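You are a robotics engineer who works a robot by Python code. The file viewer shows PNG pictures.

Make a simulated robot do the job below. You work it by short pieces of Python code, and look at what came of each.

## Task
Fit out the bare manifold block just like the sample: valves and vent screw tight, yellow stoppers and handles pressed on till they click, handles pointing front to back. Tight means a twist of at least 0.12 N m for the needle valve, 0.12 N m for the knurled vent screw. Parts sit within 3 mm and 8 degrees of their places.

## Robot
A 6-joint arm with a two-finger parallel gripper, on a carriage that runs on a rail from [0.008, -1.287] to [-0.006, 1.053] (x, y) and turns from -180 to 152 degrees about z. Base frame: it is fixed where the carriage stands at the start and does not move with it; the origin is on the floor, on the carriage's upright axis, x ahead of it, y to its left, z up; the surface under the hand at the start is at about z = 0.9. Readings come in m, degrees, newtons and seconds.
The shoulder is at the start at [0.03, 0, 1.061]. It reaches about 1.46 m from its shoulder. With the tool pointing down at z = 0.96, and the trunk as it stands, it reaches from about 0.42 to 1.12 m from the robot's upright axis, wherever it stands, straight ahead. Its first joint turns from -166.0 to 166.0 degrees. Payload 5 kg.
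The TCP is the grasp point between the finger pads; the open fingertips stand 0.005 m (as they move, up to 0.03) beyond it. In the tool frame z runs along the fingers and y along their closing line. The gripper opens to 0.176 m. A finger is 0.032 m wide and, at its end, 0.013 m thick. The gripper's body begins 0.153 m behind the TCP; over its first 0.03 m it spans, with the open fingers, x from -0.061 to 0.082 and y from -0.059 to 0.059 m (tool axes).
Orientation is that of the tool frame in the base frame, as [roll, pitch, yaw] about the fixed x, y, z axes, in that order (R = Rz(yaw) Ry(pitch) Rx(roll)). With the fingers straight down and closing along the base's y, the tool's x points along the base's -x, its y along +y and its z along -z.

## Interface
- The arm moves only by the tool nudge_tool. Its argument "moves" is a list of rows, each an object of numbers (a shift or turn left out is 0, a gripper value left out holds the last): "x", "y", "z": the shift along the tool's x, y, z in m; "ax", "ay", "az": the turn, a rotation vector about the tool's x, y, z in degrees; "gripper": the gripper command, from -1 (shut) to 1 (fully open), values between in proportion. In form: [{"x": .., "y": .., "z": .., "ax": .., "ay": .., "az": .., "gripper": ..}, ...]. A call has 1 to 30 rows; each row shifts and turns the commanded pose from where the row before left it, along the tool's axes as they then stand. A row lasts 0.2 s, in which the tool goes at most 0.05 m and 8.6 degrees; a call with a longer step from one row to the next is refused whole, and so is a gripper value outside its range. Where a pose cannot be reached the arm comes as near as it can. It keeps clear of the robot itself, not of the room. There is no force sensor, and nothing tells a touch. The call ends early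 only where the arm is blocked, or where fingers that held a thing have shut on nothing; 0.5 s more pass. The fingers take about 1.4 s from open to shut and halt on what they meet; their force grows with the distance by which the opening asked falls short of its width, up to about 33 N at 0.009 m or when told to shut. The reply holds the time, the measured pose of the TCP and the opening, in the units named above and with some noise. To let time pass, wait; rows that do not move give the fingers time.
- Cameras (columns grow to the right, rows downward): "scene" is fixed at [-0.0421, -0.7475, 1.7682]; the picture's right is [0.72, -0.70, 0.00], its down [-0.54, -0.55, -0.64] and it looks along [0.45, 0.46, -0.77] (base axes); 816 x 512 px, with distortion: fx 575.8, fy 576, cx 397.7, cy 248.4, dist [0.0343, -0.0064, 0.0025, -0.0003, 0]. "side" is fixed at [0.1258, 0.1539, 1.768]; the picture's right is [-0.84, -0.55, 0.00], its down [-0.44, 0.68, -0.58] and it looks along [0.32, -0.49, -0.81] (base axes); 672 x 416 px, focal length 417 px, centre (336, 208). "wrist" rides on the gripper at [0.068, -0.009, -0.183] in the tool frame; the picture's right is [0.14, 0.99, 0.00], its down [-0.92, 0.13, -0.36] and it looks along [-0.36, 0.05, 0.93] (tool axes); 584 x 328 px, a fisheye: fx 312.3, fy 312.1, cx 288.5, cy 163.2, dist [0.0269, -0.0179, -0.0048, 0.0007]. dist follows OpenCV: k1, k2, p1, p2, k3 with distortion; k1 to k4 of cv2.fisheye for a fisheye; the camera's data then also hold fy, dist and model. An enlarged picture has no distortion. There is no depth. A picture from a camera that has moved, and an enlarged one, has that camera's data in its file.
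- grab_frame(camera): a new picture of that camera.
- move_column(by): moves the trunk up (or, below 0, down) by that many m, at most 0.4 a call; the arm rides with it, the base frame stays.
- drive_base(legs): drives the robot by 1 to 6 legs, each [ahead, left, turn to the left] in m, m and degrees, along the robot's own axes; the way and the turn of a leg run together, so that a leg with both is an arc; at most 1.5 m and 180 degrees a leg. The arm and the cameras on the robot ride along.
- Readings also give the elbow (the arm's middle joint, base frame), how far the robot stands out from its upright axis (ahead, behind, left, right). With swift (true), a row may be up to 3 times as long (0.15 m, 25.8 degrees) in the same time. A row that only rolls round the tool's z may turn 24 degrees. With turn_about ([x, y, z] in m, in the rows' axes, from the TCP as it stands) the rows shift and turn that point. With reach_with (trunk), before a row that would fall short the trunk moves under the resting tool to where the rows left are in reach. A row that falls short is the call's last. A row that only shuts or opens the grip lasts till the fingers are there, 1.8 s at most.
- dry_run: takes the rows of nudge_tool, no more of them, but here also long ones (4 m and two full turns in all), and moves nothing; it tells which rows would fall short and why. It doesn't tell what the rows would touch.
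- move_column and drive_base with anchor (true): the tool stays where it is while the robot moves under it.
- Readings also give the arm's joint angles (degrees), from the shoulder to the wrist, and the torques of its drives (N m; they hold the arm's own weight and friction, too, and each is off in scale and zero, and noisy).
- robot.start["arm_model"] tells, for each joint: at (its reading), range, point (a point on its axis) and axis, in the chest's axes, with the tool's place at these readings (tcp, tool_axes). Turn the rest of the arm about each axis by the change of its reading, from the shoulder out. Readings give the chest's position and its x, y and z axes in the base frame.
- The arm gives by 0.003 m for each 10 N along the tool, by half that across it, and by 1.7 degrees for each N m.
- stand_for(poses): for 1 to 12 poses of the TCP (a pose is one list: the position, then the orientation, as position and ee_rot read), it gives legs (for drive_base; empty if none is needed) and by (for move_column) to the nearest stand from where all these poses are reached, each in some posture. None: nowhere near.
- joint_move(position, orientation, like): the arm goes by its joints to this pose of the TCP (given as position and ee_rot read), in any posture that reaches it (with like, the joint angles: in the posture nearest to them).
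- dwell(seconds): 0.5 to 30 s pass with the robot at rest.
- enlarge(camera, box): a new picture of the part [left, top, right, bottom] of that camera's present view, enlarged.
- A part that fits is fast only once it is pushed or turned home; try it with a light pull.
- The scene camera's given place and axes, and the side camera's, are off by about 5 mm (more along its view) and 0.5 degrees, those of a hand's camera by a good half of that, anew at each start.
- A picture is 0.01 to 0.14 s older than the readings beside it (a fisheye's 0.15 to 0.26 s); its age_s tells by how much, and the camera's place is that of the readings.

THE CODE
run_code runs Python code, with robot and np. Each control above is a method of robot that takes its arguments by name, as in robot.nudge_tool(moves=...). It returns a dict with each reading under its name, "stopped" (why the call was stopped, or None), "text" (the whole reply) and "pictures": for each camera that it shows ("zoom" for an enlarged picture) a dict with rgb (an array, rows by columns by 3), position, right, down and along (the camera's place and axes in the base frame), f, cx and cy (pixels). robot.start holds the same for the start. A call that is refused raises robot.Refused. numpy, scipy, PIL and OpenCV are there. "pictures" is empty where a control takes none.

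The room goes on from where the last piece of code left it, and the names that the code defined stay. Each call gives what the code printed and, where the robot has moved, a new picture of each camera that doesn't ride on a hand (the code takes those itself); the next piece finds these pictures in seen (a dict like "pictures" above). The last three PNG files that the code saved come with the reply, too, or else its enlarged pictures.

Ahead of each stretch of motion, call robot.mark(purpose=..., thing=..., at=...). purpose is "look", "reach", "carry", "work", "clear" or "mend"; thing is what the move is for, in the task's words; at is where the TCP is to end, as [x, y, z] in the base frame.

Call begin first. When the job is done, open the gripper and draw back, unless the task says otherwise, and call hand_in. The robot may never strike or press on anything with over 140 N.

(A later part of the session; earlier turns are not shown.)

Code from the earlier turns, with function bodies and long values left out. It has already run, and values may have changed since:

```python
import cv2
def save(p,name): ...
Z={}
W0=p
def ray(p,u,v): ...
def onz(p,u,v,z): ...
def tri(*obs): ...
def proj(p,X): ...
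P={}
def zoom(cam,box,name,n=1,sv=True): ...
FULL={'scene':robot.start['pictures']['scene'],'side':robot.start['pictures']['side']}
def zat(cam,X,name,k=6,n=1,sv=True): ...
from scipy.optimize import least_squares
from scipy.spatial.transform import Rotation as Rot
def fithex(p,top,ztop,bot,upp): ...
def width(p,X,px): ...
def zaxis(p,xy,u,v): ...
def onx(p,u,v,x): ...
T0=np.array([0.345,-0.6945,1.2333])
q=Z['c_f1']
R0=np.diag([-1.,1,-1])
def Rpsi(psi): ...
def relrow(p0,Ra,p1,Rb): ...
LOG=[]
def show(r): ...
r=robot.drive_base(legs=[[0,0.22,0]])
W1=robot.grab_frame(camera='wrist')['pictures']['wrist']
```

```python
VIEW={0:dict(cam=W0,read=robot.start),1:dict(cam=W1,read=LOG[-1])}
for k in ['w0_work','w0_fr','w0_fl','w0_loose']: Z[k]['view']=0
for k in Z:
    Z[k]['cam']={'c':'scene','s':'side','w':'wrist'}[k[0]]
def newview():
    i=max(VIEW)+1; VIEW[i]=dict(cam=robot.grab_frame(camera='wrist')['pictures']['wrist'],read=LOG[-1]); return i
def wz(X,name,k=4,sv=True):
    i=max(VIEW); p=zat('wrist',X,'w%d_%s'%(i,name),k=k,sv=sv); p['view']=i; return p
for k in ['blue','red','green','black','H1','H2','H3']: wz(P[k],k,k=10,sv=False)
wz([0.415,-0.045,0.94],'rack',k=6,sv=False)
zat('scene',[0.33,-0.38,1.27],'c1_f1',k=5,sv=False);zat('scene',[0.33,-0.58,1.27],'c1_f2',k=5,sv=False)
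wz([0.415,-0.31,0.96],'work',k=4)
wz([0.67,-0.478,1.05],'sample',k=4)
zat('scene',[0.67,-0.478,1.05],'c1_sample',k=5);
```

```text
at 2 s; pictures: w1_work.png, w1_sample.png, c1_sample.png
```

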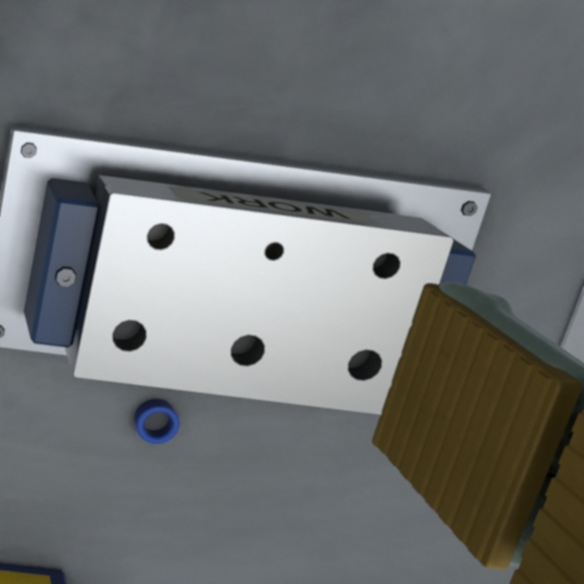

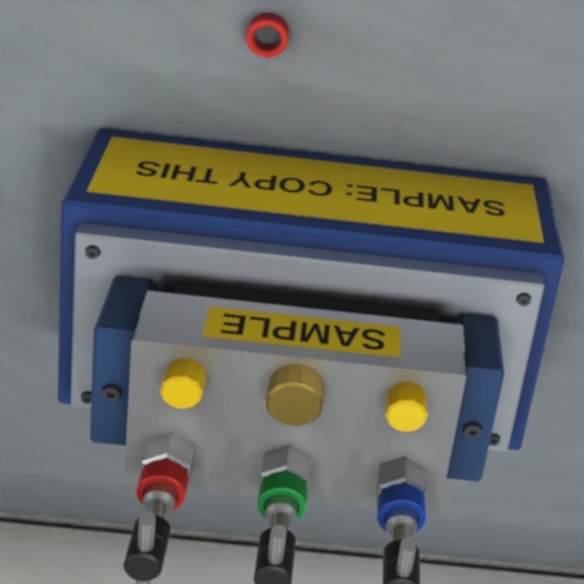

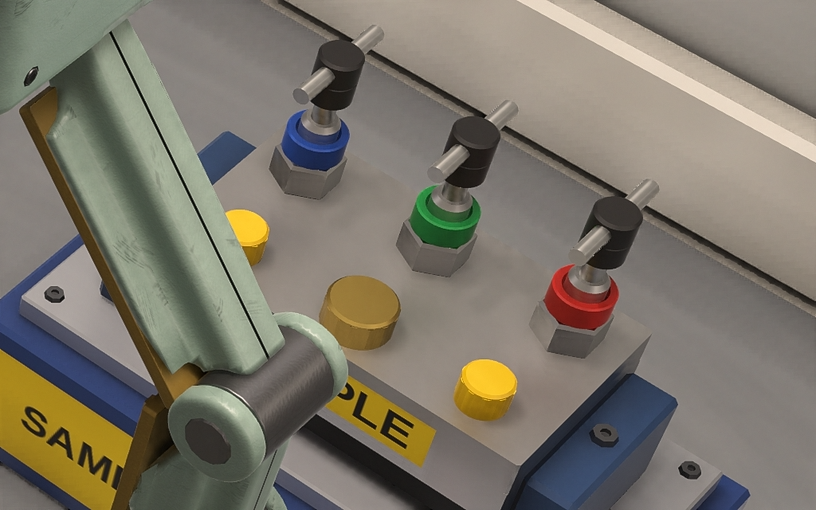

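```python
from scipy.spatial.transform import Slerp
def Rread(r): return Rot.from_euler('xyz',r['ee_rot'],degrees=True).as_matrix()
def psi_of(R): 
    M=R@R0.T; return np.degrees(np.arctan2(M[1,0],M[0,0]))
C=dict(p=np.array([0.3414,-0.4783,1.2337]),psi=-0.2,gap=0.176)   # commanded pose as I track it
def gcmd(gap): return float(np.clip(gap/0.088-1,-1,1))
def plan(wps,vmax=0.04,wmax=8.2,rad=0.025,gap=None,gspan=(0,1),ease=True):
    """wps: list of (pos,psi); rounded corners; returns list of (p,psi,gap)"""
    K=[np.r_[C['p'],C['psi']]]+[np.r_[np.array(p,float),a] for p,a in wps]
    pts=[K[0]]
    for i in range(1,len(K)-1):
        a,b,c=K[i-1],K[i],K[i+1]
        la,lc=np.linalg.norm((b-a)[:3]),np.linalg.norm((c-b)[:3])
        s=b+(a-b)*min(0.45,rad/max(la,1e-6)); e=b+(c-b)*min(0.45,rad/max(lc,1e-6))
        for t in np.linspace(0,1,9): pts.append((1-t)**2*s+2*t*(1-t)*b+t*t*e)
    pts.append(K[-1]); pts=np.array(pts)
    d=np.diff(pts,axis=0); cost=np.maximum(np.linalg.norm(d[:,:3],axis=1)/vmax,np.abs(d[:,3])/wmax)+1e-9
    S=np.r_[0,np.cumsum(cost)]; L=S[-1]
    n=max(1,int(np.ceil(L)))
    w=np.ones(n)
    if ease and L>0.5:
        n=int(np.ceil(L+1)); w=np.ones(n); w[0]=w[-1]=0.5
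    s=np.cumsum(w)/w.sum()*L
    out=[]
    for si in s:
        x=np.array([np.interp(si,S,pts[:,j]) for j in range(4)])
        g=None
        if gap is not None:
            f=np.clip((si/L-gspan[0])/(gspan[1]-gspan[0]),0,1); g=C['gap']+(gap-C['gap'])*f
        out.append((x[:3],x[3],g))
    return out
def rows_of(seq):
    p,a=C['p'],C['psi'];rows=[]
    for p1,a1,g in seq:
        row=relrow(p,Rpsi(a),p1,Rpsi(a1)); row={k:round(v,6) for k,v in row.items() if abs(v)>5e-7}
        if g is not None: row['gripper']=gcmd(g)
        if not row: row={'x':0.0}
        rows.append(row);p,a=np.array(p1),a1
    return rows
def run(seq,**kw):
    r=None
    for i in range(0,len(seq),30):
        s=seq[i:i+30]
        r=robot.nudge_tool(moves=rows_of(s),**kw)
        C['p'],C['psi']=np.array(s[-1][0],float),s[-1][1]
        for _,_,g in s:
            if g is not None: C['gap']=g
        show(r); print('   cmd',C['p'],round(C['psi'],2),'err mm',(np.array(r['position'])-C['p'])*1e3,'psi',round(psi_of(Rread(r)),2))
        if r['stopped']: print(r['text']); break
    return r
seq=plan([([0.39,-0.092,1.035],119.5)],gap=0.034,gspan=(0,0.7))
print(len(seq),robot.dry_run(moves=rows_of(seq))['text'])
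robot.mark(purpose='reach',thing='needle valve',at=[0.39,-0.092,0.96])
r=run(seq); print(r['text'],r['pictures'].keys())
i=newview(); save(VIEW[i]['cam'],'w.png')
wz([0.40,-0.075,0.96],'rack',k=2.5)
zat('scene',[0.40,-0.08,0.99],'c2_hand',k=5);
```

```text
16 every row is in reach
t 5.6 pos [0.3888, -0.0916, 1.0343] rot [179.8, -0.3, -60.6] gap 0.0345 stopped None
   q [40.2, 8.0, 0.0, 131.7, -0.4, 40.0, -159.5] tau [-4.76, -29.09, 1.22, -14.88, -0.23, -0.21, 0.93]
   cmd [ 0.39  -0.092  1.035] 119.5 err mm [-1.2  0.4 -0.7] psi 119.4
t: 5.6
position: [0.3888, -0.0916, 1.0343]
ee_rot: [179.8, -0.3, -60.6]
finger_gap: 0.0345
joint angles: [40.2, 8.0, 0.0, 131.7, -0.4, 40.0, -159.5]
joint torques: [-4.76, -29.09, 1.22, -14.88, -0.23, -0.21, 0.93]
elbow: [0.1309, 0.1301, 1.6959]
joints allow a turn about the tool's z of: [330.0, -10.0]
trunk travel left (down, up): [-0.028, 0.322]
robot x, y, heading: [-0.0024, 0.2203, -0.1]
stands out: [0.464, 0.247, 1.065, 1.738]
chest position: [-0.0025, 0.2187, 1.0602]
chest axes: [[1.0, -0.0046, 0.0001], [0.0046, 1.0, 0.0], [-0.0001, 0.0, 1.0]] dict_keys([])
at 6 s; pictures: scene, side, w.png, w2_rack.png, c2_hand.png
```

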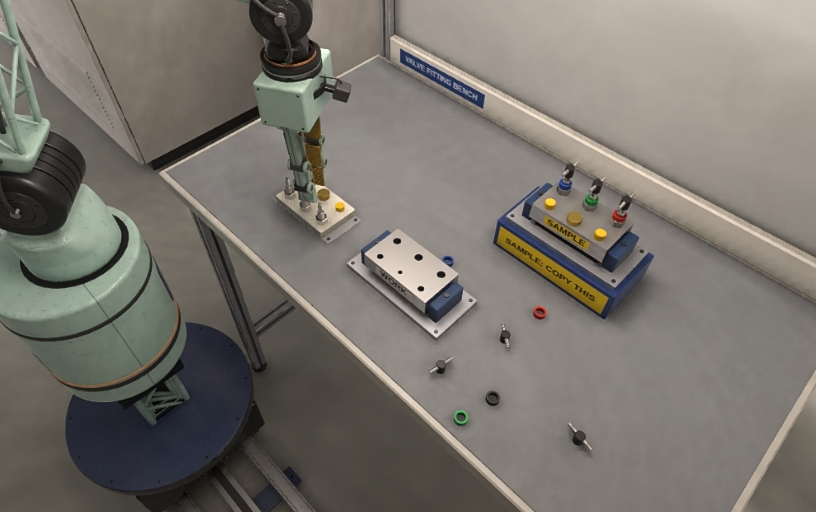

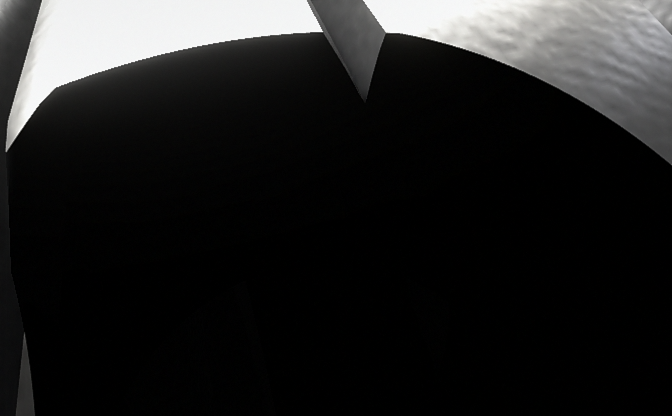

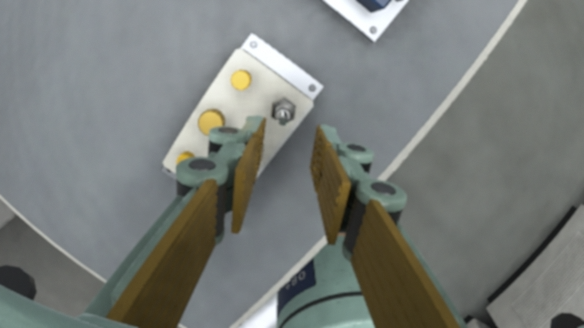

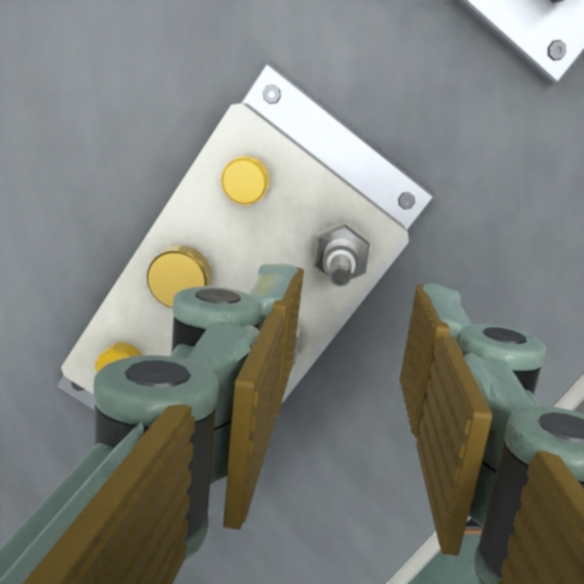

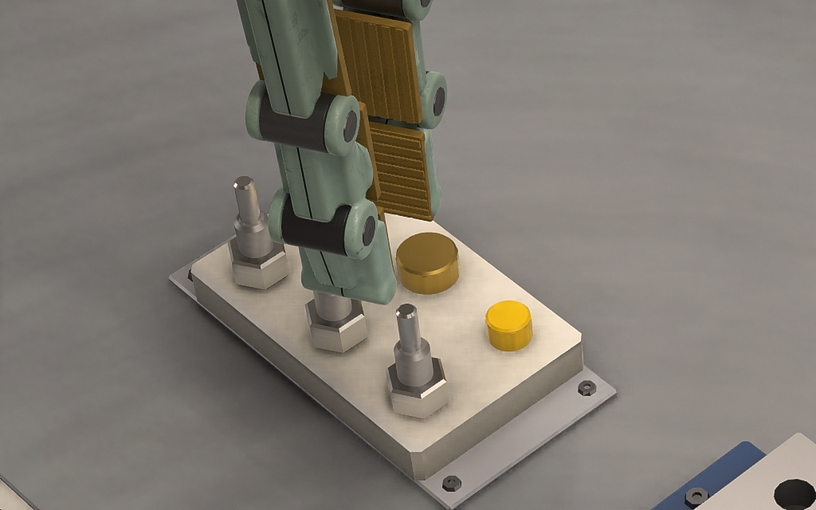

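```python
from scipy.ndimage import map_coordinates, gaussian_filter
for i in VIEW:
    c=VIEW[i]['cam'];rd=VIEW[i]['read'];R=Rread(rd)
    print(i,R.T@(c['position']-rd['position']),R.T@c['right'],R.T@c['along'])
def crop(name,uv,h=40,k=5):
    im=Z[name]['rgb']; M=np.array([[k,0,h*k-k*uv[0]],[0,k,h*k-k*uv[1]]],float)
    o=cv2.warpAffine(im,M,(2*h*k,2*h*k),flags=cv2.INTER_CUBIC)
    cv2.drawMarker(o,(h*k,h*k),(255,0,255),cv2.MARKER_CROSS,8,1); return o
def efit(name,uv,rmin,rmax,sign=1,ch=None,n=48):
    im=Z[name]['rgb'].astype(float); g=im.mean(2) if ch is None else im@np.array(ch,float)
    g=gaussian_filter(g,0.7); rr=np.arange(rmin,rmax,0.1); E=[]
    for a in np.linspace(0,2*np.pi,n,endpoint=False):
        v=map_coordinates(g,[uv[1]+rr*np.sin(a),uv[0]+rr*np.cos(a)],order=3,prefilter=False); d=np.gradient(v)
        d=np.abs(d) if sign==0 else d*sign
        j=np.argmax(d);E.append([uv[0]+rr[j]*np.cos(a),uv[1]+rr[j]*np.sin(a)])
    E=np.array(E,np.float32)
    for it in range(4):
        (cx,cy),(a,b),t=cv2.fitEllipse(E); t=np.radians(t); D=E-[cx,cy]
        e=(np.hypot((D@[np.cos(t),np.sin(t)])/(a/2),(D@[-np.sin(t),np.cos(t)])/(b/2))-1)*(a+b)/4
        E=E[np.abs(e)<max(0.3,2*e.std())]
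    return np.array([cx,cy]),(round(a,1),round(b,1)),round(e.std(),2)
wz([0.39,-0.092,0.97],'v3',k=6)
wz([0.415,-0.11,0.92],'rk',k=5)
wz([0.41,-0.21,0.92],'pl',k=4);
```

```text
0 [ 0.0698 -0.0073 -0.1836] [0.1389 0.9903 0.0007] [-0.3591  0.0497  0.9319]
1 [ 0.068  -0.0079 -0.183 ] [0.1378 0.9905 0.0019] [-0.3585  0.0481  0.9323]
2 [ 0.0665 -0.0093 -0.183 ] [0.1367 0.9906 0.0017] [-0.3594  0.048   0.932 ]
at 6 s; pictures: w2_v3.png, w2_rk.png, w2_pl.png
```

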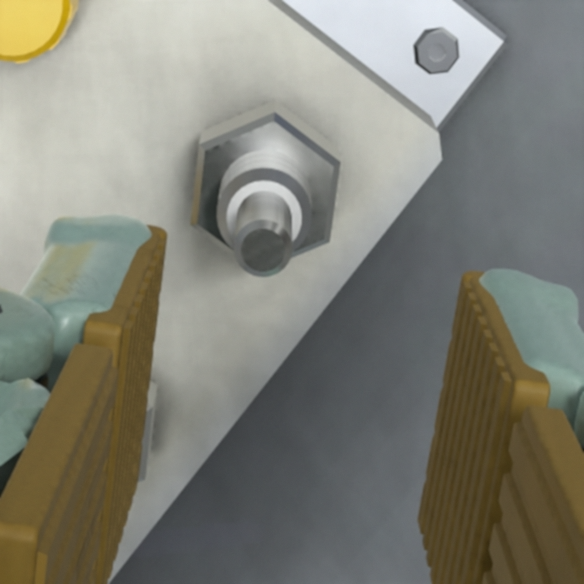

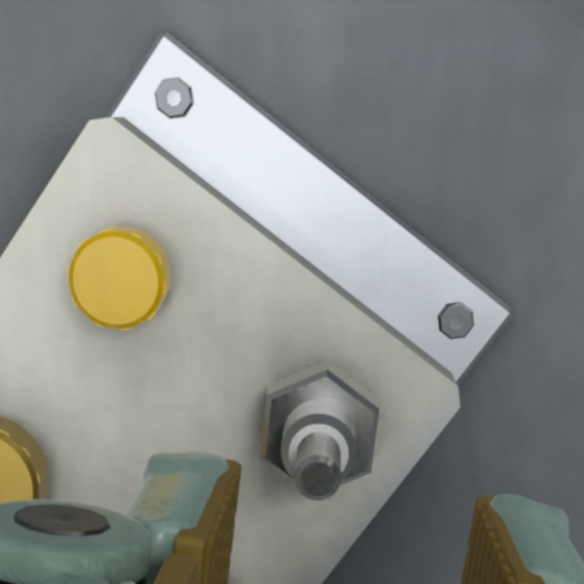

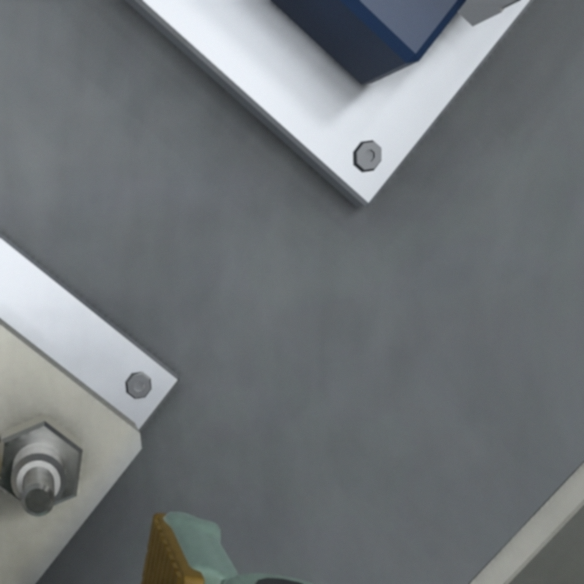

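```python
save(np.vstack([Z['c_work6']['rgb'],Z['c_rack6']['rgb']]),'a.png')
save(np.vstack([Z['s_work6']['rgb'],Z['s_rack6']['rgb']]),'b.png')
save(np.vstack([Z['c1_f1']['rgb'],Z['c1_f2']['rgb']]),'c.png')
```

```text
at 6 s; pictures: a.png, b.png, c.png
```

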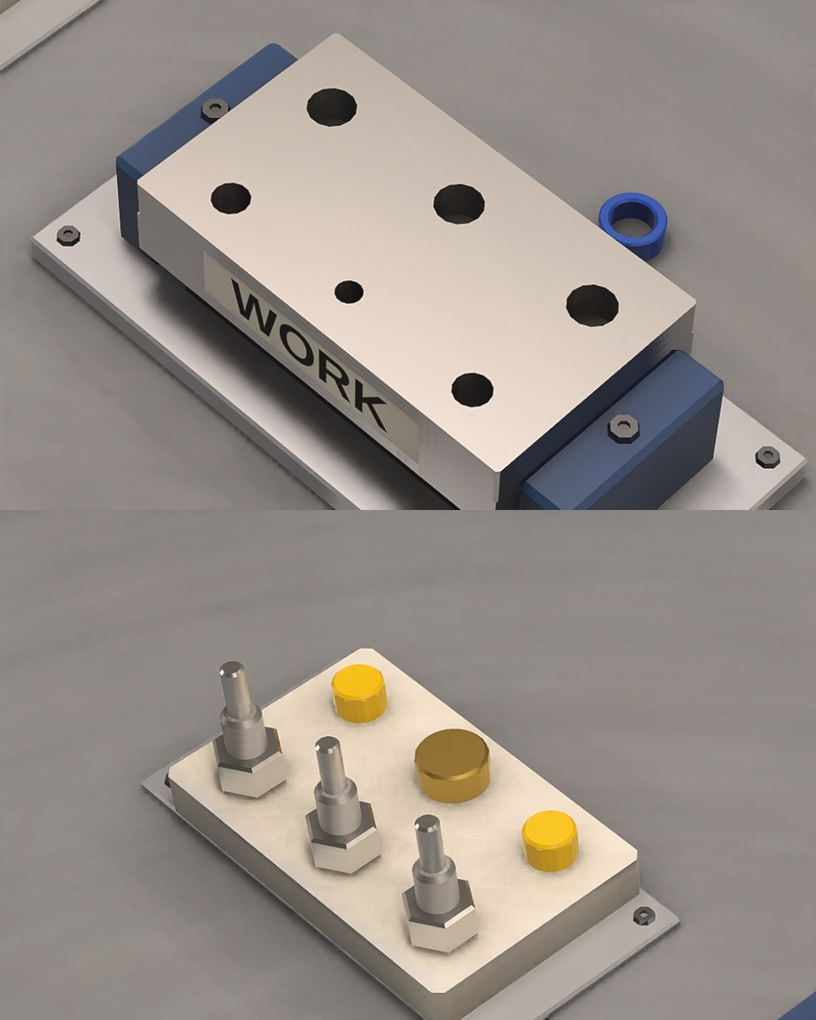

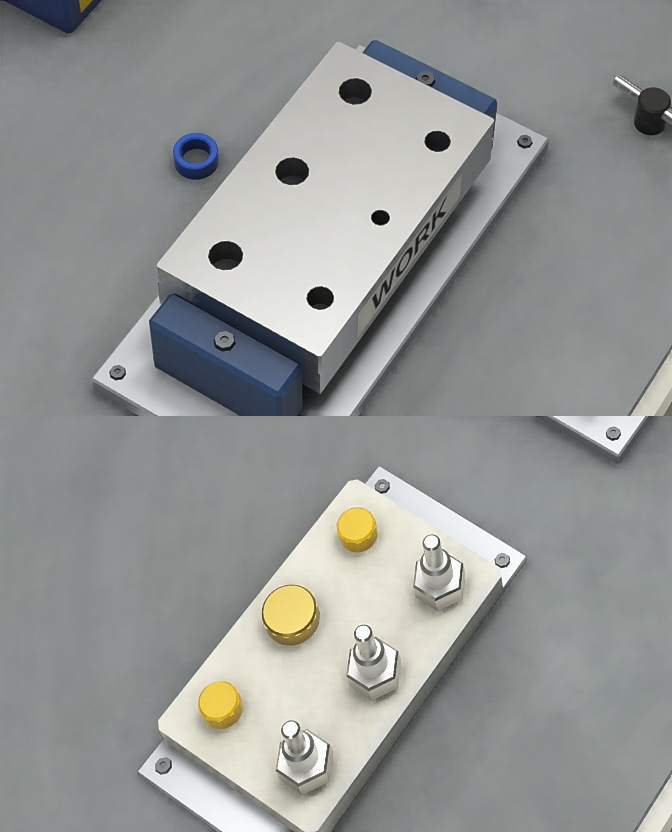

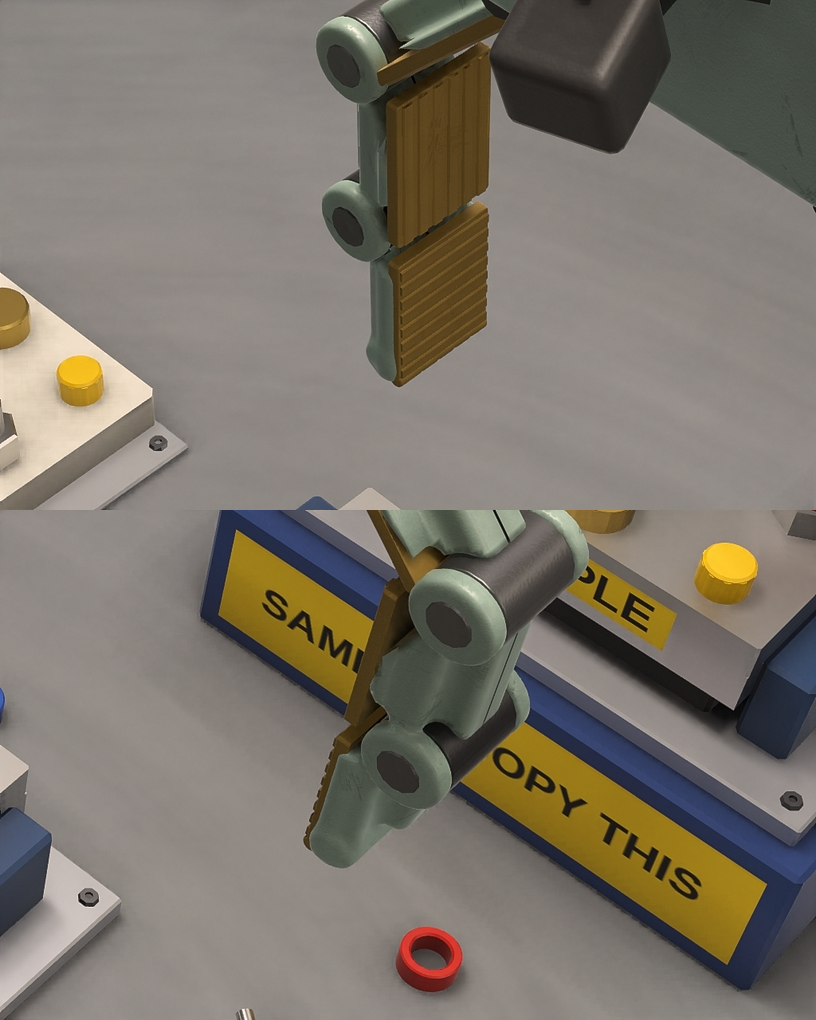

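```python
OBS=[]   # (picture, landmark, u, v, sigma, view of the hand)
def ob(pic,lm,u,v,s=1.0,view=None):
    if view is None: view=Z[pic].get('view')
    OBS.append((pic,lm,float(u),float(v),s,view))
HR=dict(hV1=.0075,hV2=.0075,hV3=.0075,hS1=.006,hS2=.006,hVent=.0041)
def obhole(pic,lm,uv):
    p=Z[pic]; r=HR[lm]*p['f']/np.dot(P[lm]-p['position'],p['along'])
    c,ab,e=efit(pic,uv,r*0.55,r*1.5); c,ab,e=efit(pic,c,r*0.55,r*1.5); ob(pic,lm,c[0]+.5,c[1]+.5,0.4); return c,ab,e
for pic,d in {'c_work6':dict(hV1=(332,107),hV2=(459,204),hV3=(592,305),hS1=(231,198),hVent=(349,292),hS2=(472,390)),
 's_work6':dict(hV1=(225,255),hV2=(292,171),hV3=(355,91),hS1=(320,298),hVent=(380,217),hS2=(437,141)),
 'w1_work':dict(hV1=(365,365),hV2=(247,350),hV3=(129,335),hS1=(386,265),hVent=(274,251),hS2=(160,236)),
 'w0_fr':dict(hV1=(481,266),hS1=(517,175),hVent=(414,161),hS2=(310,147))}.items():
    for lm,uv in d.items(): print(pic,lm,obhole(pic,lm,uv))
M={'c_loose':dict(red=(501,51),green=(255.5,377),black=(354.5,315),H1=(194.5,214),H2=(395,122),H3=(624,433),pFR=(179,113.5),pBR=(287.5,16)),
's_loose':dict(red=(135.5,153),green=(528,294),black=(443,234),H1=(401,347),H2=(249,212),H3=(484.5,60),pFR=(287,384)),
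'w0_loose':dict(red=(332,510),green=(386,99.5),black=(333,210),H1=(517,201),H2=(389,395),H3=(86,252.5),pFR=(573,287.5)),
'c_work6':dict(blue=(633.5,216),pFL=(68,234),pBR=(768.5,455.5),bR=(624,426)),
's_work6':dict(blue=(195.5,149.5),pFR=(525,141),pBL=(117.5,371.5),bL=(224.5,339),bR=(425,77)),
'w1_work':dict(blue=(156.5,425),pFL=(470,209),pFR=(29,150),bR=(66,278)),
'w0_fr':dict(pFR=(152.5,62),pFL=(559,117.5)),
'w0_work':dict(rF=(375,259),rB=(338.5,325),v3=(472,301),v2=(525,308),v1=(580,316),s2=(400,330.5),vent=(449,336.5),s1=(498,343)),
'w2_pl':dict(pFL=(368,155.5)),
'w2_rk':dict(rF=(456,320.5),rB=(174,98),s2=(117,279.5),v3=(317,477)),
'w2_v3':dict(v3=(265,249)),
'w2_rack':dict(vent=(176.5,279)),
'c_rack9':dict(v1=(231,58),v2=(374,170),v3=(523,287),s1=(419.5,76),vent=(559,182),s2=(706,295)),
'c_rack':dict(rF=(477.5,468.5),rB=(650,347)),
's_rack6':dict(v1=(290.5,313),v2=(363,217),v3=(431.5,126.5),s1=(219,283),vent=(289.5,192.5),s2=(356,107.5),rF=(502.5,144),rB=(382,69.5),pFL=(613.5,17)),
'w1_sample':dict(red=(267,38),Ss1=(407,411),Ss2=(181,388),Svent=(294.5,400.5),SbR=(111,394)),
'c1_sample':dict(Ss2=(488,379),Svent=(363,300),SbR=(605,433.5),Sh1=(342,55),Sh2=(475,131),Sh3=(618,213)),
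'c_sample8':dict(Ss1=(247,333)),
's_sample6':dict(Ss1=(322.5,322),Ss2=(459.5,187),Svent=(392.5,253),Sh1=(213,193),Sh2=(292.5,120),Sh3=(368,51)),
}
for pic,d in M.items():
    for lm,uv in d.items(): ob(pic,lm,*uv,s=1.5 if pic=='w0_work' else 1.0)
G={('c_f1',0):{'K1+o':(306,215),'K2+o':(357,28)},('c_f2',0):{'K1-o':(474,325),'K2-o':(644,179)},
('s_f1',0):{'K1+o':(321,263),'K2+o':(351,147),'K1-o':(513,25),'Tn-o':(467,137),'Tf-o':(403,117)},
('w0_fl',0):{'K1-o':(235,217),'Tn-o':(513,176),'Tf-o':(518,342)},('w0_fr',0):{'K1+o':(360,249),'Tn+o':(105,139),'Tf+o':(53,290)},
('w0_work',0):{'K1+o':(197,312),'K2+o':(387,431)},
('c1_f1',1):{'K1+o':(348,227),'K2+o':(344,65),'Tn+o':(400,387),'Tf+o':(487,326)},('c1_f2',1):{'K1-o':(397.5,262),'K2-o':(448,114)},
('w2_rack',2):{'K1-c':(218,296),'K2-c':(157,373),'K1+c':(505,335),'K2+c':(568,425)},('w2_rk',2):{'K1-c':(62,520)},
('c2_hand',2):{'K1+c':(369,230),'K2+c':(351,124),'K1-c':(440,100),'Tn-c':(432,221)},
('w2_v3',2):{'Tn-c':(167,229),'Tn+c':(463,272),'Tf+c':(420,520)}}
for (pic,v),d in G.items():
    for lm,uv in d.items(): ob(pic,lm,*uv,s=1.2 if lm[0]=='K' else 3,view=v)
P.update(pFR=[.374,-.417,.914],pFL=[.371,-.205,.915],pBR=[.46,-.417,.914],pBL=[.46,-.205,.914],bR=[.415,-.40,.96],bL=[.415,-.22,.96],rF=[.38,-.123,.91],rB=[.451,-.122,.91],
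 Ss2=[.643,-.528,1.047],Svent=[.643,-.478,1.047],SbR=[.66,-.57,1.03],Sh3=[.689,-.532,1.097])
P={k:np.array(v,float) for k,v in P.items()}
def camR(p):
    M=np.array([p['right'],p['down'],p['along']]).T; U,_,V=np.linalg.svd(M); return U@V
rv=lambda w: Rot.from_rotvec(w).as_matrix()
lg=lambda R: Rot.from_matrix(R).as_rotvec()
_r=np.array([0.1378,0.9905,0.0014]);_a=np.array([-0.359,0.0486,0.9321])
EN=camR(dict(right=_r,down=np.cross(_a,_r),along=_a)); en=np.array([0.068,-0.009,-0.183])
PAR={'scene':np.zeros(6),'side':np.zeros(6),'E':np.zeros(6),'En':np.zeros(6),'kx':np.array([0.017]),
 'go':np.array([.107,-.042,.108,-.093,.088,.004]),'gc':np.array([.036,-.017,.037,-.068,.017,.029])}
def toolpt(lm,Q):
    s=1 if lm[2]=='+' else -1; g=Q['g'+lm[3:]]
    if lm[:2]=='K1': return np.array([Q['kx'][0],s*g[0],g[1]])
    if lm[:2]=='K2': return np.array([Q['kx'][0],s*g[2],g[3]])
    return np.array([0.0155 if lm[1]=='n' else -0.0155,s*g[4],g[5]])
def vpose(i,Q=None):
    Q=Q or PAR; d=Q.get('V%d'%i,np.zeros(6)); rd=VIEW[i]['read']
    return np.array(rd['position'])+d[:3],rv(d[3:])@Rread(rd)
def campose(cam,view,Q):
    if cam=='wrist':
        p,R=vpose(view,Q); return p+R@(en+Q['E'][:3]),R@rv(Q['E'][3:])@EN
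    return FULL[cam]['position']+Q[cam][:3],rv(Q[cam][3:])@camR(FULL[cam])
def cal(name):
    p=dict(Z[name]); o,R=campose(p['cam'],p.get('view'),PAR); p.update(position=o,right=R[:,0],down=R[:,1],along=R[:,2]); return p
LEVEL=[['hV1','hV2','hV3','hS1','hS2','hVent'],['blue','red','green','black'],['H1','H2','H3'],['v1','v2','v3'],['pFR','pFL','pBR','pBL'],['rF','rB'],['s1','s2']]
def BA(verbose=True):
    lms=sorted({o[1] for o in OBS if o[1][0] not in 'KT'})
    views=sorted({o[5] for o in OBS if o[5] is not None})
    for l in lms: PAR.setdefault('L'+l,P[l].copy())
    for v in views: PAR.setdefault('V%d'%v,np.zeros(6))
    keys=list(PAR); sz=np.cumsum([0]+[len(PAR[k]) for k in keys])
    un=lambda x:{k:x[sz[i]:sz[i+1]] for i,k in enumerate(keys)}
    def res(x):
        Q=un(x);r=[];cp={};vp={v:vpose(v,Q) for v in views}
        for pic,lm,u,v,s,view in OBS:
            p=Z[pic];key=(p['cam'],view if p['cam']=='wrist' else None)
            if key not in cp: cp[key]=campose(*key,Q)
            o,R=cp[key]
            X=vp[view][0]+vp[view][1]@toolpt(lm,Q) if lm[0] in 'KT' else Q['L'+lm]
            c=(X-o)@R; r+=[(c[0]/c[2]*p['f']+p['cx']-u)/s,(c[1]/c[2]*p['f']+p['cy']-v)/s]
        d=np.radians(1)
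        for k in ['scene','side']: r+=list(Q[k]/([.007]*3+[.6*d]*3))
        r+=list(Q['E']/([.004]*3+[.35*d]*3))+list(Q['En']/([.0003]*3+[.1*d]*3))
        for v in views:
            r+=list(Q['V%d'%v]/([.0009]*3+[.07*d]*3))
            p,R=vp[v];c=VIEW[v]['cam']
            r+=list((p+R@(en+Q['En'][:3])-c['position'])/SIGC[0])+list(lg(R@rv(Q['En'][3:])@EN@camR(c).T)/(SIGC[1]*d))
        for grp in LEVEL:
            z=np.array([Q['L'+l][2] for l in grp if 'L'+l in Q]); r+=list((z-z.mean())/0.0001)
        for l in lms: r+=list((Q['L'+l]-P[l])/0.1)
        return np.array(r)
    s=least_squares(res,np.concatenate([PAR[k] for k in keys]),x_scale=1e-3,loss='soft_l1',f_scale=2)
    PAR.update({k:v.copy() for k,v in un(s.x).items()})
    sd=un(np.sqrt(np.diag(np.linalg.pinv(s.jac.T@s.jac))))
    for l in lms: P[l]=PAR['L'+l].copy()
    e=s.fun[:2*len(OBS)].reshape(-1,2);print('rms',np.sqrt((e**2).mean()))
    for o,ei in zip(OBS,e):
        if np.abs(ei).max()>2: print('  out',o,ei)
    if verbose:
        for k in keys: print(k,np.round(PAR[k]*1e3,1),'+-',np.round(sd[k]*1e3,1))
SIGC=[0.0006,0.06]
BA()
```

```text
c_work6 hV1 (array([331.3295, 106.8473]), (38.0, 50.0), np.float64(0.14))
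c_work6 hV2 (array([458.6191, 203.6719]), (39.9, 51.1), np.float64(0.14))
c_work6 hV3 (array([591.9811, 305.2249]), (41.7, 52.5), np.float64(0.18))
c_work6 hS1 (array([230.4172, 198.0021]), (31.1, 40.0), np.float64(0.12))
c_work6 hVent (array([348.5051, 291.5918]), (22.9, 28.8), np.float64(0.06))
c_work6 hS2 (array([471.9791, 389.4663]), (34.0, 41.9), np.float64(0.12))
s_work6 hV1 (array([225.2057, 255.1364]), (28.8, 34.3), np.float64(0.11))
s_work6 hV2 (array([291.7371, 170.853 ]), (27.3, 33.4), np.float64(0.11))
s_work6 hV3 (array([354.7515,  90.9425]), (25.8, 32.5), np.float64(0.11))
s_work6 hS1 (array([319.8237, 297.5934]), (23.1, 27.0), np.float64(0.1))
s_work6 hVent (array([379.9427, 217.2071]), (15.2, 18.4), np.float64(0.06))
s_work6 hS2 (array([437.075 , 140.8482]), (20.8, 25.7), np.float64(0.09))
w1_work hV1 (array([364.3847, 364.5711]), (29.0, 34.7), np.float64(0.07))
w1_work hV2 (array([247.2235, 349.9307]), (29.8, 34.3), np.float64(0.08))
w1_work hV3 (array([128.9588, 335.1267]), (30.6, 33.9), np.float64(0.07))
w1_work hS1 (array([386.0274, 265.3193]), (23.7, 28.2), np.float64(0.05))
w1_work hVent (array([273.7333, 250.8754]), (16.8, 19.2), np.float64(0.04))
w1_work hS2 (array([160.2676, 236.0862]), (25.2, 27.7), np.float64(0.06))
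w0_fr hV1 (array([480.4923, 266.1096]), (24.7, 35.1), np.float64(0.09))
w0_fr hS1 (array([516.9951, 174.8034]), (20.1, 28.7), np.float64(0.06))
w0_fr hVent (array([414.0688, 161.1106]), (14.2, 19.5), np.float64(0.04))
w0_fr hS2 (array([310.1274, 147.2271]), (21.2, 27.9), np.float64(0.05))
rms 0.6615464015587458
  out ('w0_work', 'v3', 472.0, 301.0, 1.5, 0) [2.3788 1.4179]
  out ('w0_work', 'v2', 525.0, 308.0, 1.5, 0) [3.0006 1.7746]
  out ('w0_work', 'v1', 580.0, 316.0, 1.5, 0) [2.0784 1.1742]
  out ('w1_sample', 'Ss1', 407.0, 411.0, 1.0, 1) [0.4422 3.1866]
scene [ 2.2  3.2 -0.2 -3.1  0.5 -8. ] +- [1.  0.9 3.3 0.9 1.  1. ]
side [ 1.8  1.6  7.3  1.5  2.2 -2.3] +- [1.3 1.7 3.5 1.8 1.3 1.1]
E [-2.4 -0.2  1.9 -0.1 -5.1 -3.9] +- [0.4 0.2 3.3 1.  1.2 0.8]
En [-0.1  0.2 -0.  -0.3 -0.   0.1] +- [0.3 0.3 0.3 0.8 0.8 0.9]
kx [17.1] +- [0.3]
go [106.3 -45.5 107.5 -95.7  88.3  -1. ] +- [0.2 3.3 0.2 3.3 0.5 3.4]
gc [ 35.2 -20.8  36.4 -70.8  17.4  24.3] +- [0.2 3.3 0.2 3.3 0.2 3.5]
LH1 [ 333.  -471.1  921.4] +- [0.6 0.6 3.4]
LH2 [ 452.8 -510.3  921.4] +- [0.7 0.6 3.4]
LH3 [ 393.7 -697.5  921.4] +- [0.7 0.7 3.4]
LSbR [ 673.3 -568.6 1025.1] +- [1.6 0.7 3.7]
LSh1 [ 693.3 -428.9 1094.3] +- [0.9 0.6 3.4]
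LSh2 [ 693.3 -482.6 1094.7] +- [0.9 0.6 3.4]
LSh3 [ 694.1 -537.1 1094.1] +- [0.9 0.6 3.4]
LSs1 [ 646.5 -432.7 1045.1] +- [0.8 0.6 3.4]
LSs2 [ 646.3 -533.2 1045.2] +- [0.8 0.6 3.4]
LSvent [ 646.5 -483.  1045.2] +- [0.8 0.6 3.4]
LbL [ 418.3 -224.4  963.3] +- [30.9 40.3 86.2]
LbR [ 422.4 -399.4  954.5] +- [0.6 0.5 3.4]
Lblack [ 353.1 -565.   911.9] +- [0.6 0.6 3.4]
Lblue [ 509.1 -328.9  911.9] +- [0.6 0.6 3.4]
Lgreen [ 292.1 -551.2  911.9] +- [0.6 0.6 3.4]
LhS1 [ 394.4 -263.8  964.3] +- [0.4 0.5 3.4]
LhS2 [ 395.1 -364.2  964.3] +- [0.4 0.4 3.4]
LhV1 [ 441.6 -259.5  964.3] +- [0.5 0.5 3.4]
LhV2 [ 441.9 -313.8  964.3] +- [0.5 0.5 3.4]
LhV3 [ 442.2 -368.   964.3] +- [0.5 0.4 3.4]
LhVent [ 394.8 -314.   964.3] +- [0.4 0.5 3.4]
LpBL [ 467.4 -207.2  913.3] +- [0.7 0.7 3.4]
LpBR [ 468.7 -420.   913.3] +- [0.6 0.5 3.4]
LpFL [ 375.1 -207.6  913.3] +- [0.5 0.5 3.4]
LpFR [ 376.1 -420.6  913.3] +- [0.5 0.5 3.4]
LrB [ 457.1 -124.3  906. ] +- [0.5 0.6 3.4]
LrF [ 384.8 -124.7  906. ] +- [0.5 0.6 3.4]
Lred [ 537.8 -521.3  911.9] +- [0.7 0.6 3.4]
Ls1 [444.1   7.1 933.9] +- [0.6 0.8 3.4]
Ls2 [444.9 -93.  933.9] +- [0.5 0.7 3.4]
Lv1 [396.1   7.2 971.6] +- [0.6 0.8 3.4]
Lv2 [396.4 -43.  971.6] +- [0.6 0.7 3.4]
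Lv3 [396.4 -93.2 971.6] +- [0.5 0.6 3.4]
Lvent [444.6 -42.9 934.2] +- [0.6 0.8 3.5]
V0 [-0.7  1.   0.4  0.6 -1.   0.1] +- [0.5 0.6 0.4 0.7 0.9 0.8]
V1 [-0.9  0.6 -0.5 -1.6  1.   1.2] +- [0.4 0.4 0.4 0.8 0.8 0.8]
V2 [ 0.1  1.   0.4 -0.1 -0.  -1. ] +- [0.5 0.6 0.5 0.9 0.9 1. ]
at 6 s; pictures: none, as the robot has not moved
```

```python
OBS[:]=[o for o in OBS if not (o[0]=='w0_work' and o[1] in('v1','v2','v3')) and not(o[0]=='w1_sample' and o[1]=='Ss1') and o[1]!='bL']; PAR.pop('LbL')
BA(False)
print({k:np.round(P[k]*1e3,1) for k in ['v1','v2','v3','hV3','s2']},PAR['gc'],PAR['E'])
p=cal('c_rack9')
fithex(p,(523,287),P['v3'][2],[(498,468),(553,480),(598,451)],[(492,430),(549,443),(596,414)])
fithex(p,(374,170),P['v3'][2],[(355,352),(410,363),(452,336)],[(348,315),(403,327),(447,299)])
fithex(p,(231,58),P['v3'][2],[(217,240),(271,250),(312,224)],[(209,203),(262,214),(306,188)])
def circ(c,r,n=48,a0=0,R=np.eye(3)):
    a=np.radians(a0)+np.linspace(0,2*np.pi,n+1); return np.array(c)+(np.stack([r*np.cos(a),r*np.sin(a),0*a],1))@R.T
def over(name,curves,out=None,k=1):
    p=cal(name); im=cv2.resize(p['rgb'],None,fx=k,fy=k,interpolation=cv2.INTER_CUBIC)
    for c in curves:
        uv=proj(p,c)*k-0.5; cv2.polylines(im,[np.round(uv*16).astype(np.int32)],False,(255,0,255),1,cv2.LINE_AA,4)
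    if out: save(im,out)
    return im
def valve(c,zb,a0=0):
    x,y=c[:2]; return [circ([x,y,zb],.0127,6,a0),circ([x,y,zb+.012],.0127,6,a0),circ([x,y,zb+.0265],.0068),circ([x,y,zb+.048],.003)]
def pads(view,gap,zt):
    p,R=vpose(view); return [np.array([p+R@np.array([x,s*gap/2,z]) for x,z in[(.016,zt),(-.016,zt),(-.016,zt-.042),(.016,zt-.042),(.016,zt)]]) for s in(1,-1)]
cur=valve(P['v3'],P['v3'][2]-.048)+pads(2,.0345,PAR['gc'][5])
over('w2_v3',cur,'a.png',k=2);over('c2_hand',cur,'b.png',k=2);
```

```text
rms 0.5595524975125451
  out ('c1_sample', 'Svent', 363.0, 300.0, 1.0, None) [-0.3421  2.1594]
{'v1': array([396. ,   7.1, 971.5]), 'v2': array([396.3, -43.1, 971.5]), 'v3': array([396.4, -93.3, 971.6]), 'hV3': array([ 442.2, -368. ,  964. ]), 's2': array([444.9, -93.1, 933.6])} [ 0.0352 -0.0206  0.0364 -0.0706  0.0174  0.0245] [-0.0024 -0.0001  0.0021  0.0004 -0.0049 -0.0038]
[ 0.3966 -0.0934  0.9716] [  0.013  177.8917   0.9237   0.9358] 1.8799646734762518
[ 0.3963 -0.0431  0.9716] [  0.0127 178.7503   0.923    0.9349] 1.5022582687183785
[0.3959 0.007  0.9716] [  0.0126 179.2523   0.9229   0.9347] 2.0684323541199774
at 6 s; pictures: a.png, b.png
```

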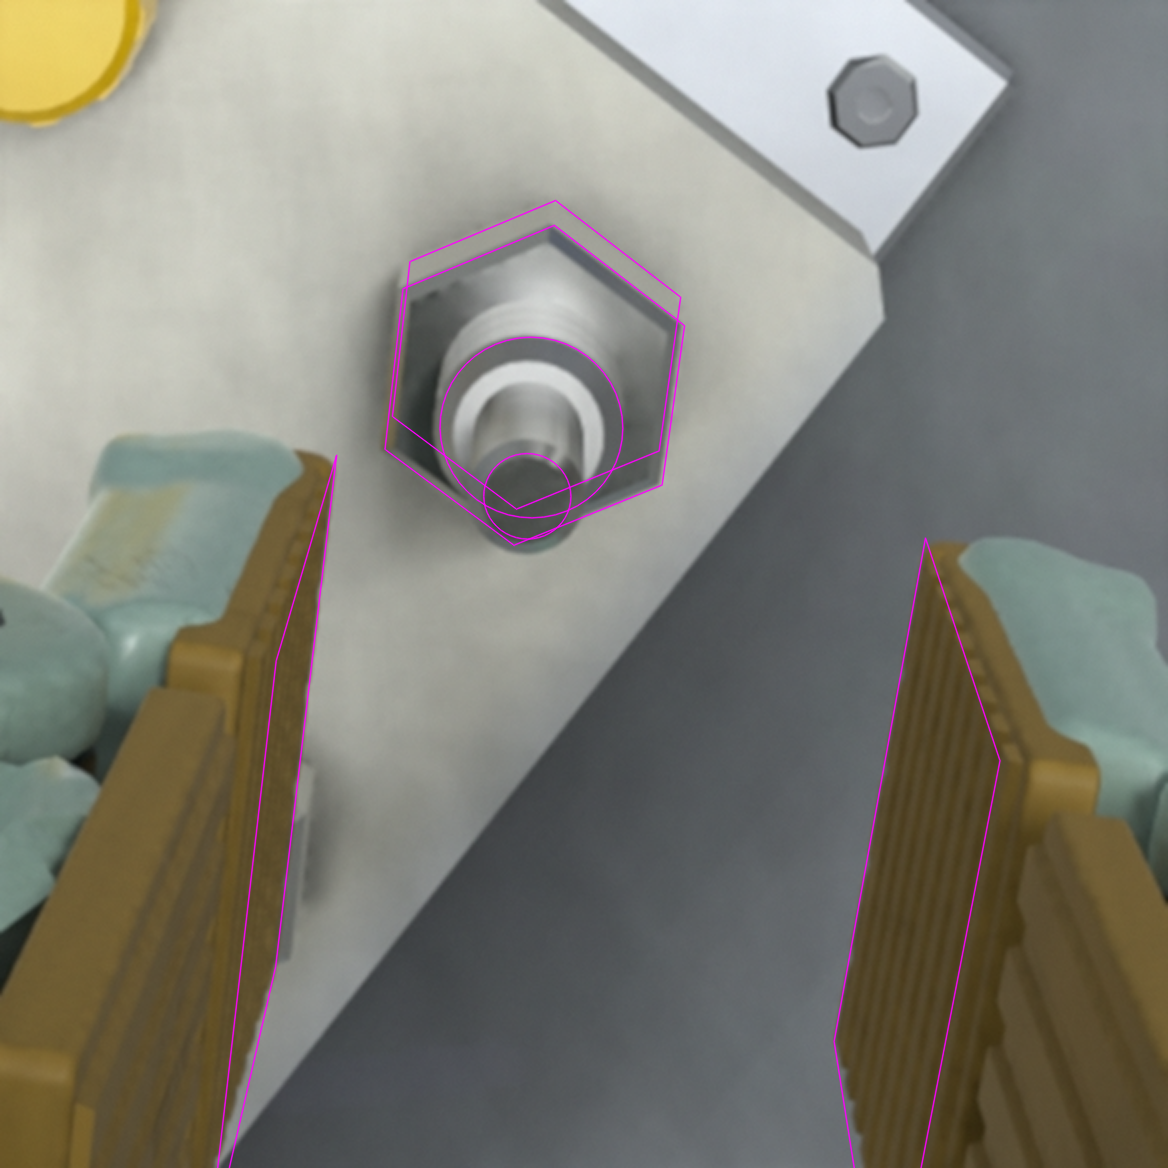

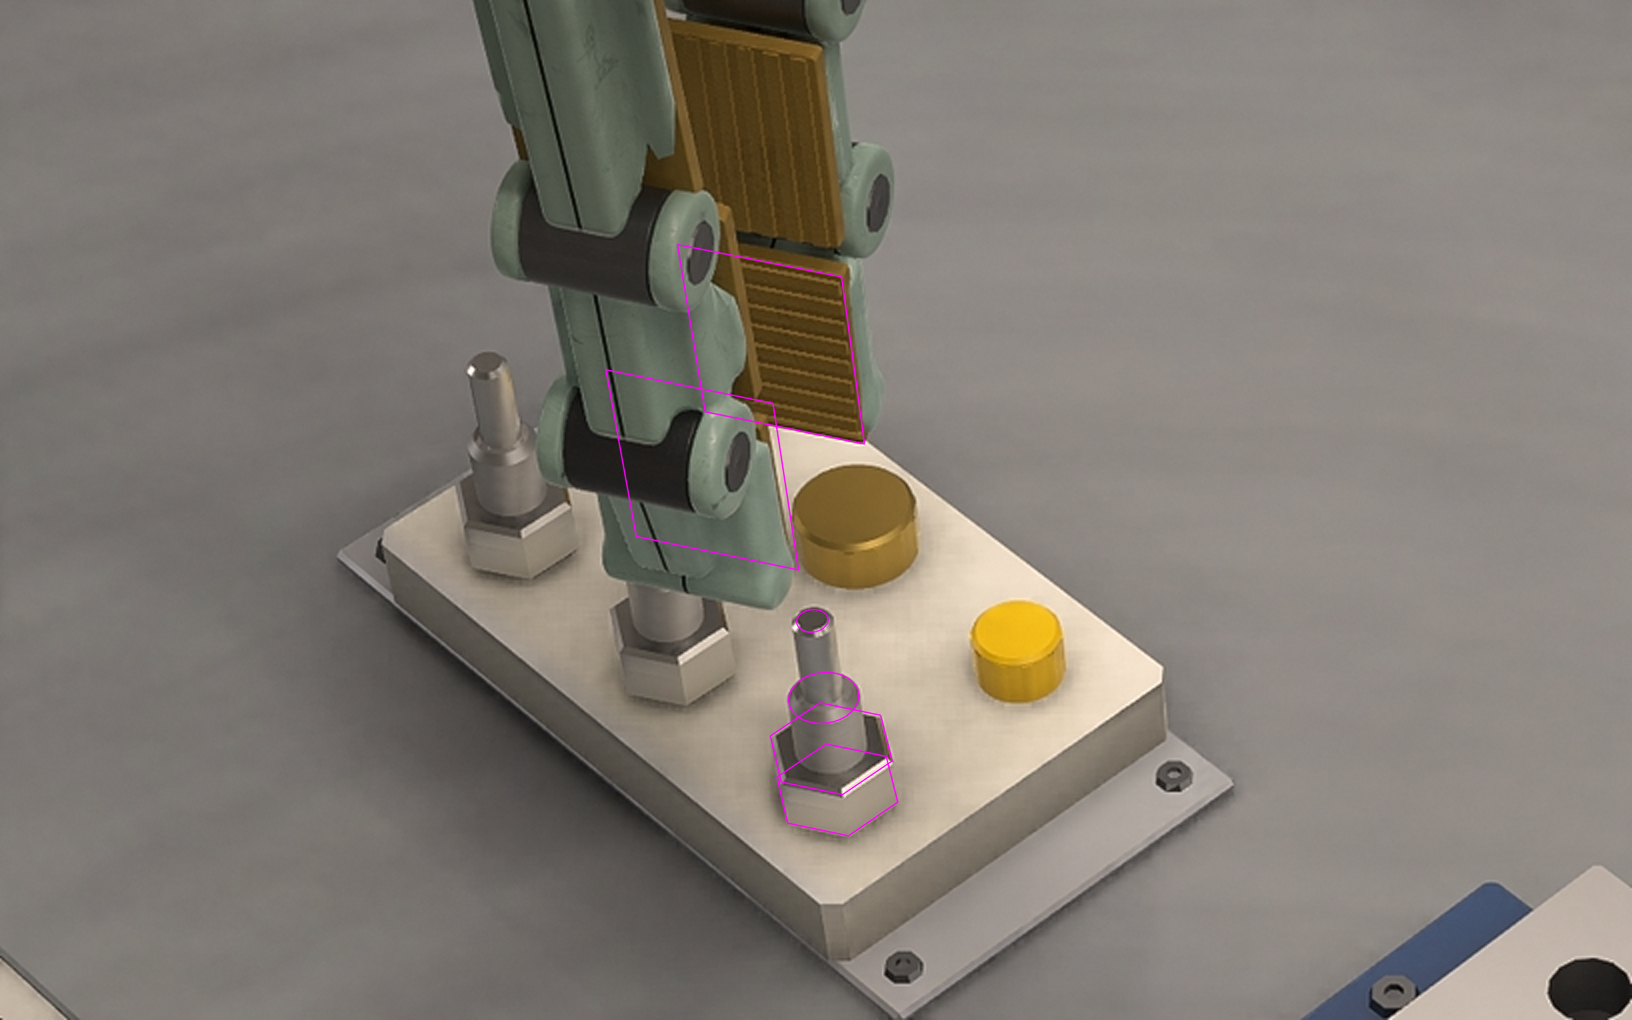

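```python
TIP=0.0245; ZR=0.9232; ZB=0.964
def est(i=None):
    """tool pose from the reading and the camera's place"""
    i=max(VIEW) if i is None else i
    rd,c=VIEW[i]['read'],VIEW[i]['cam']; R1=Rread(rd); R2=camR(c)@(rv(PAR['En'][3:])@EN).T
    w=0.6*lg(R2@R1.T); p2=c['position']-R2@(en+PAR['En'][:3])
    d=np.r_[0.65*(p2-rd['position']),w]; PAR['V%d'%i]=d
    print('   view',i,'cam-based tcp',p2,'minus cmd',np.round((p2-C['p'])*1e3,1),'tilt deg',np.round(np.degrees(R2[:2,2]),2),'psi',round(psi_of(R2),2))
    return vpose(i)
def nv():
    i=newview(); est(i); return i
def tz(xyz,name,k=6,sv=True):
    p,R=vpose(max(VIEW)); return wz(p+R@np.array(xyz),name,k,sv)
def tray(name,u,v):
    p=Z[name]; R=rv(PAR['E'][3:])@EN; d=R@np.array([(u-p['cx'])/p['f'],(v-p['cy'])/p['f'],1]); return en+PAR['E'][:3],d
def tpt(name,u,v,z):
    o,d=tray(name,u,v); return o+d*(z-o[2])/d[2]
tg=np.array([0.3964+0.0006,-0.0933-0.0008,0.950])
robot.mark(purpose='reach',thing='needle valve',at=list(tg))
r=run(plan([([tg[0],tg[1],1.005],120.2),(tg,120.2)],vmax=0.02,gap=0.032,gspan=(0,.3)))
i=nv(); tz([0,0,0.01],'g'); zat('scene',[0.40,-0.09,0.95],'c_g',k=8)
cur=valve(P['v3'],P['v3'][2]-.048)+pads(i,r['finger_gap'],TIP)
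over('w%d_g'%i,cur,'a.png',k=2);over('c_g',cur,'b.png',k=1);
```

```text
t 7.2 pos [0.397, -0.0935, 0.9492] rot [180.0, 0.3, -60.0] gap 0.0313 stopped None
   q [40.0, 15.6, 0.0, 135.8, 0.1, 28.7, -160.3] tau [-4.66, -35.62, -1.32, -10.11, -0.14, 0.23, 0.52]
   cmd [ 0.397  -0.0941  0.95  ] 120.2 err mm [ 0.   0.6 -0.8] psi 120.0
   view 3 cam-based tcp [ 0.3964 -0.0929  0.9488] minus cmd [-0.6  1.2 -1.2] tilt deg [-0.1   0.06] psi 119.97
at 7 s; pictures: scene, side, c_g.png, a.png, b.png
```

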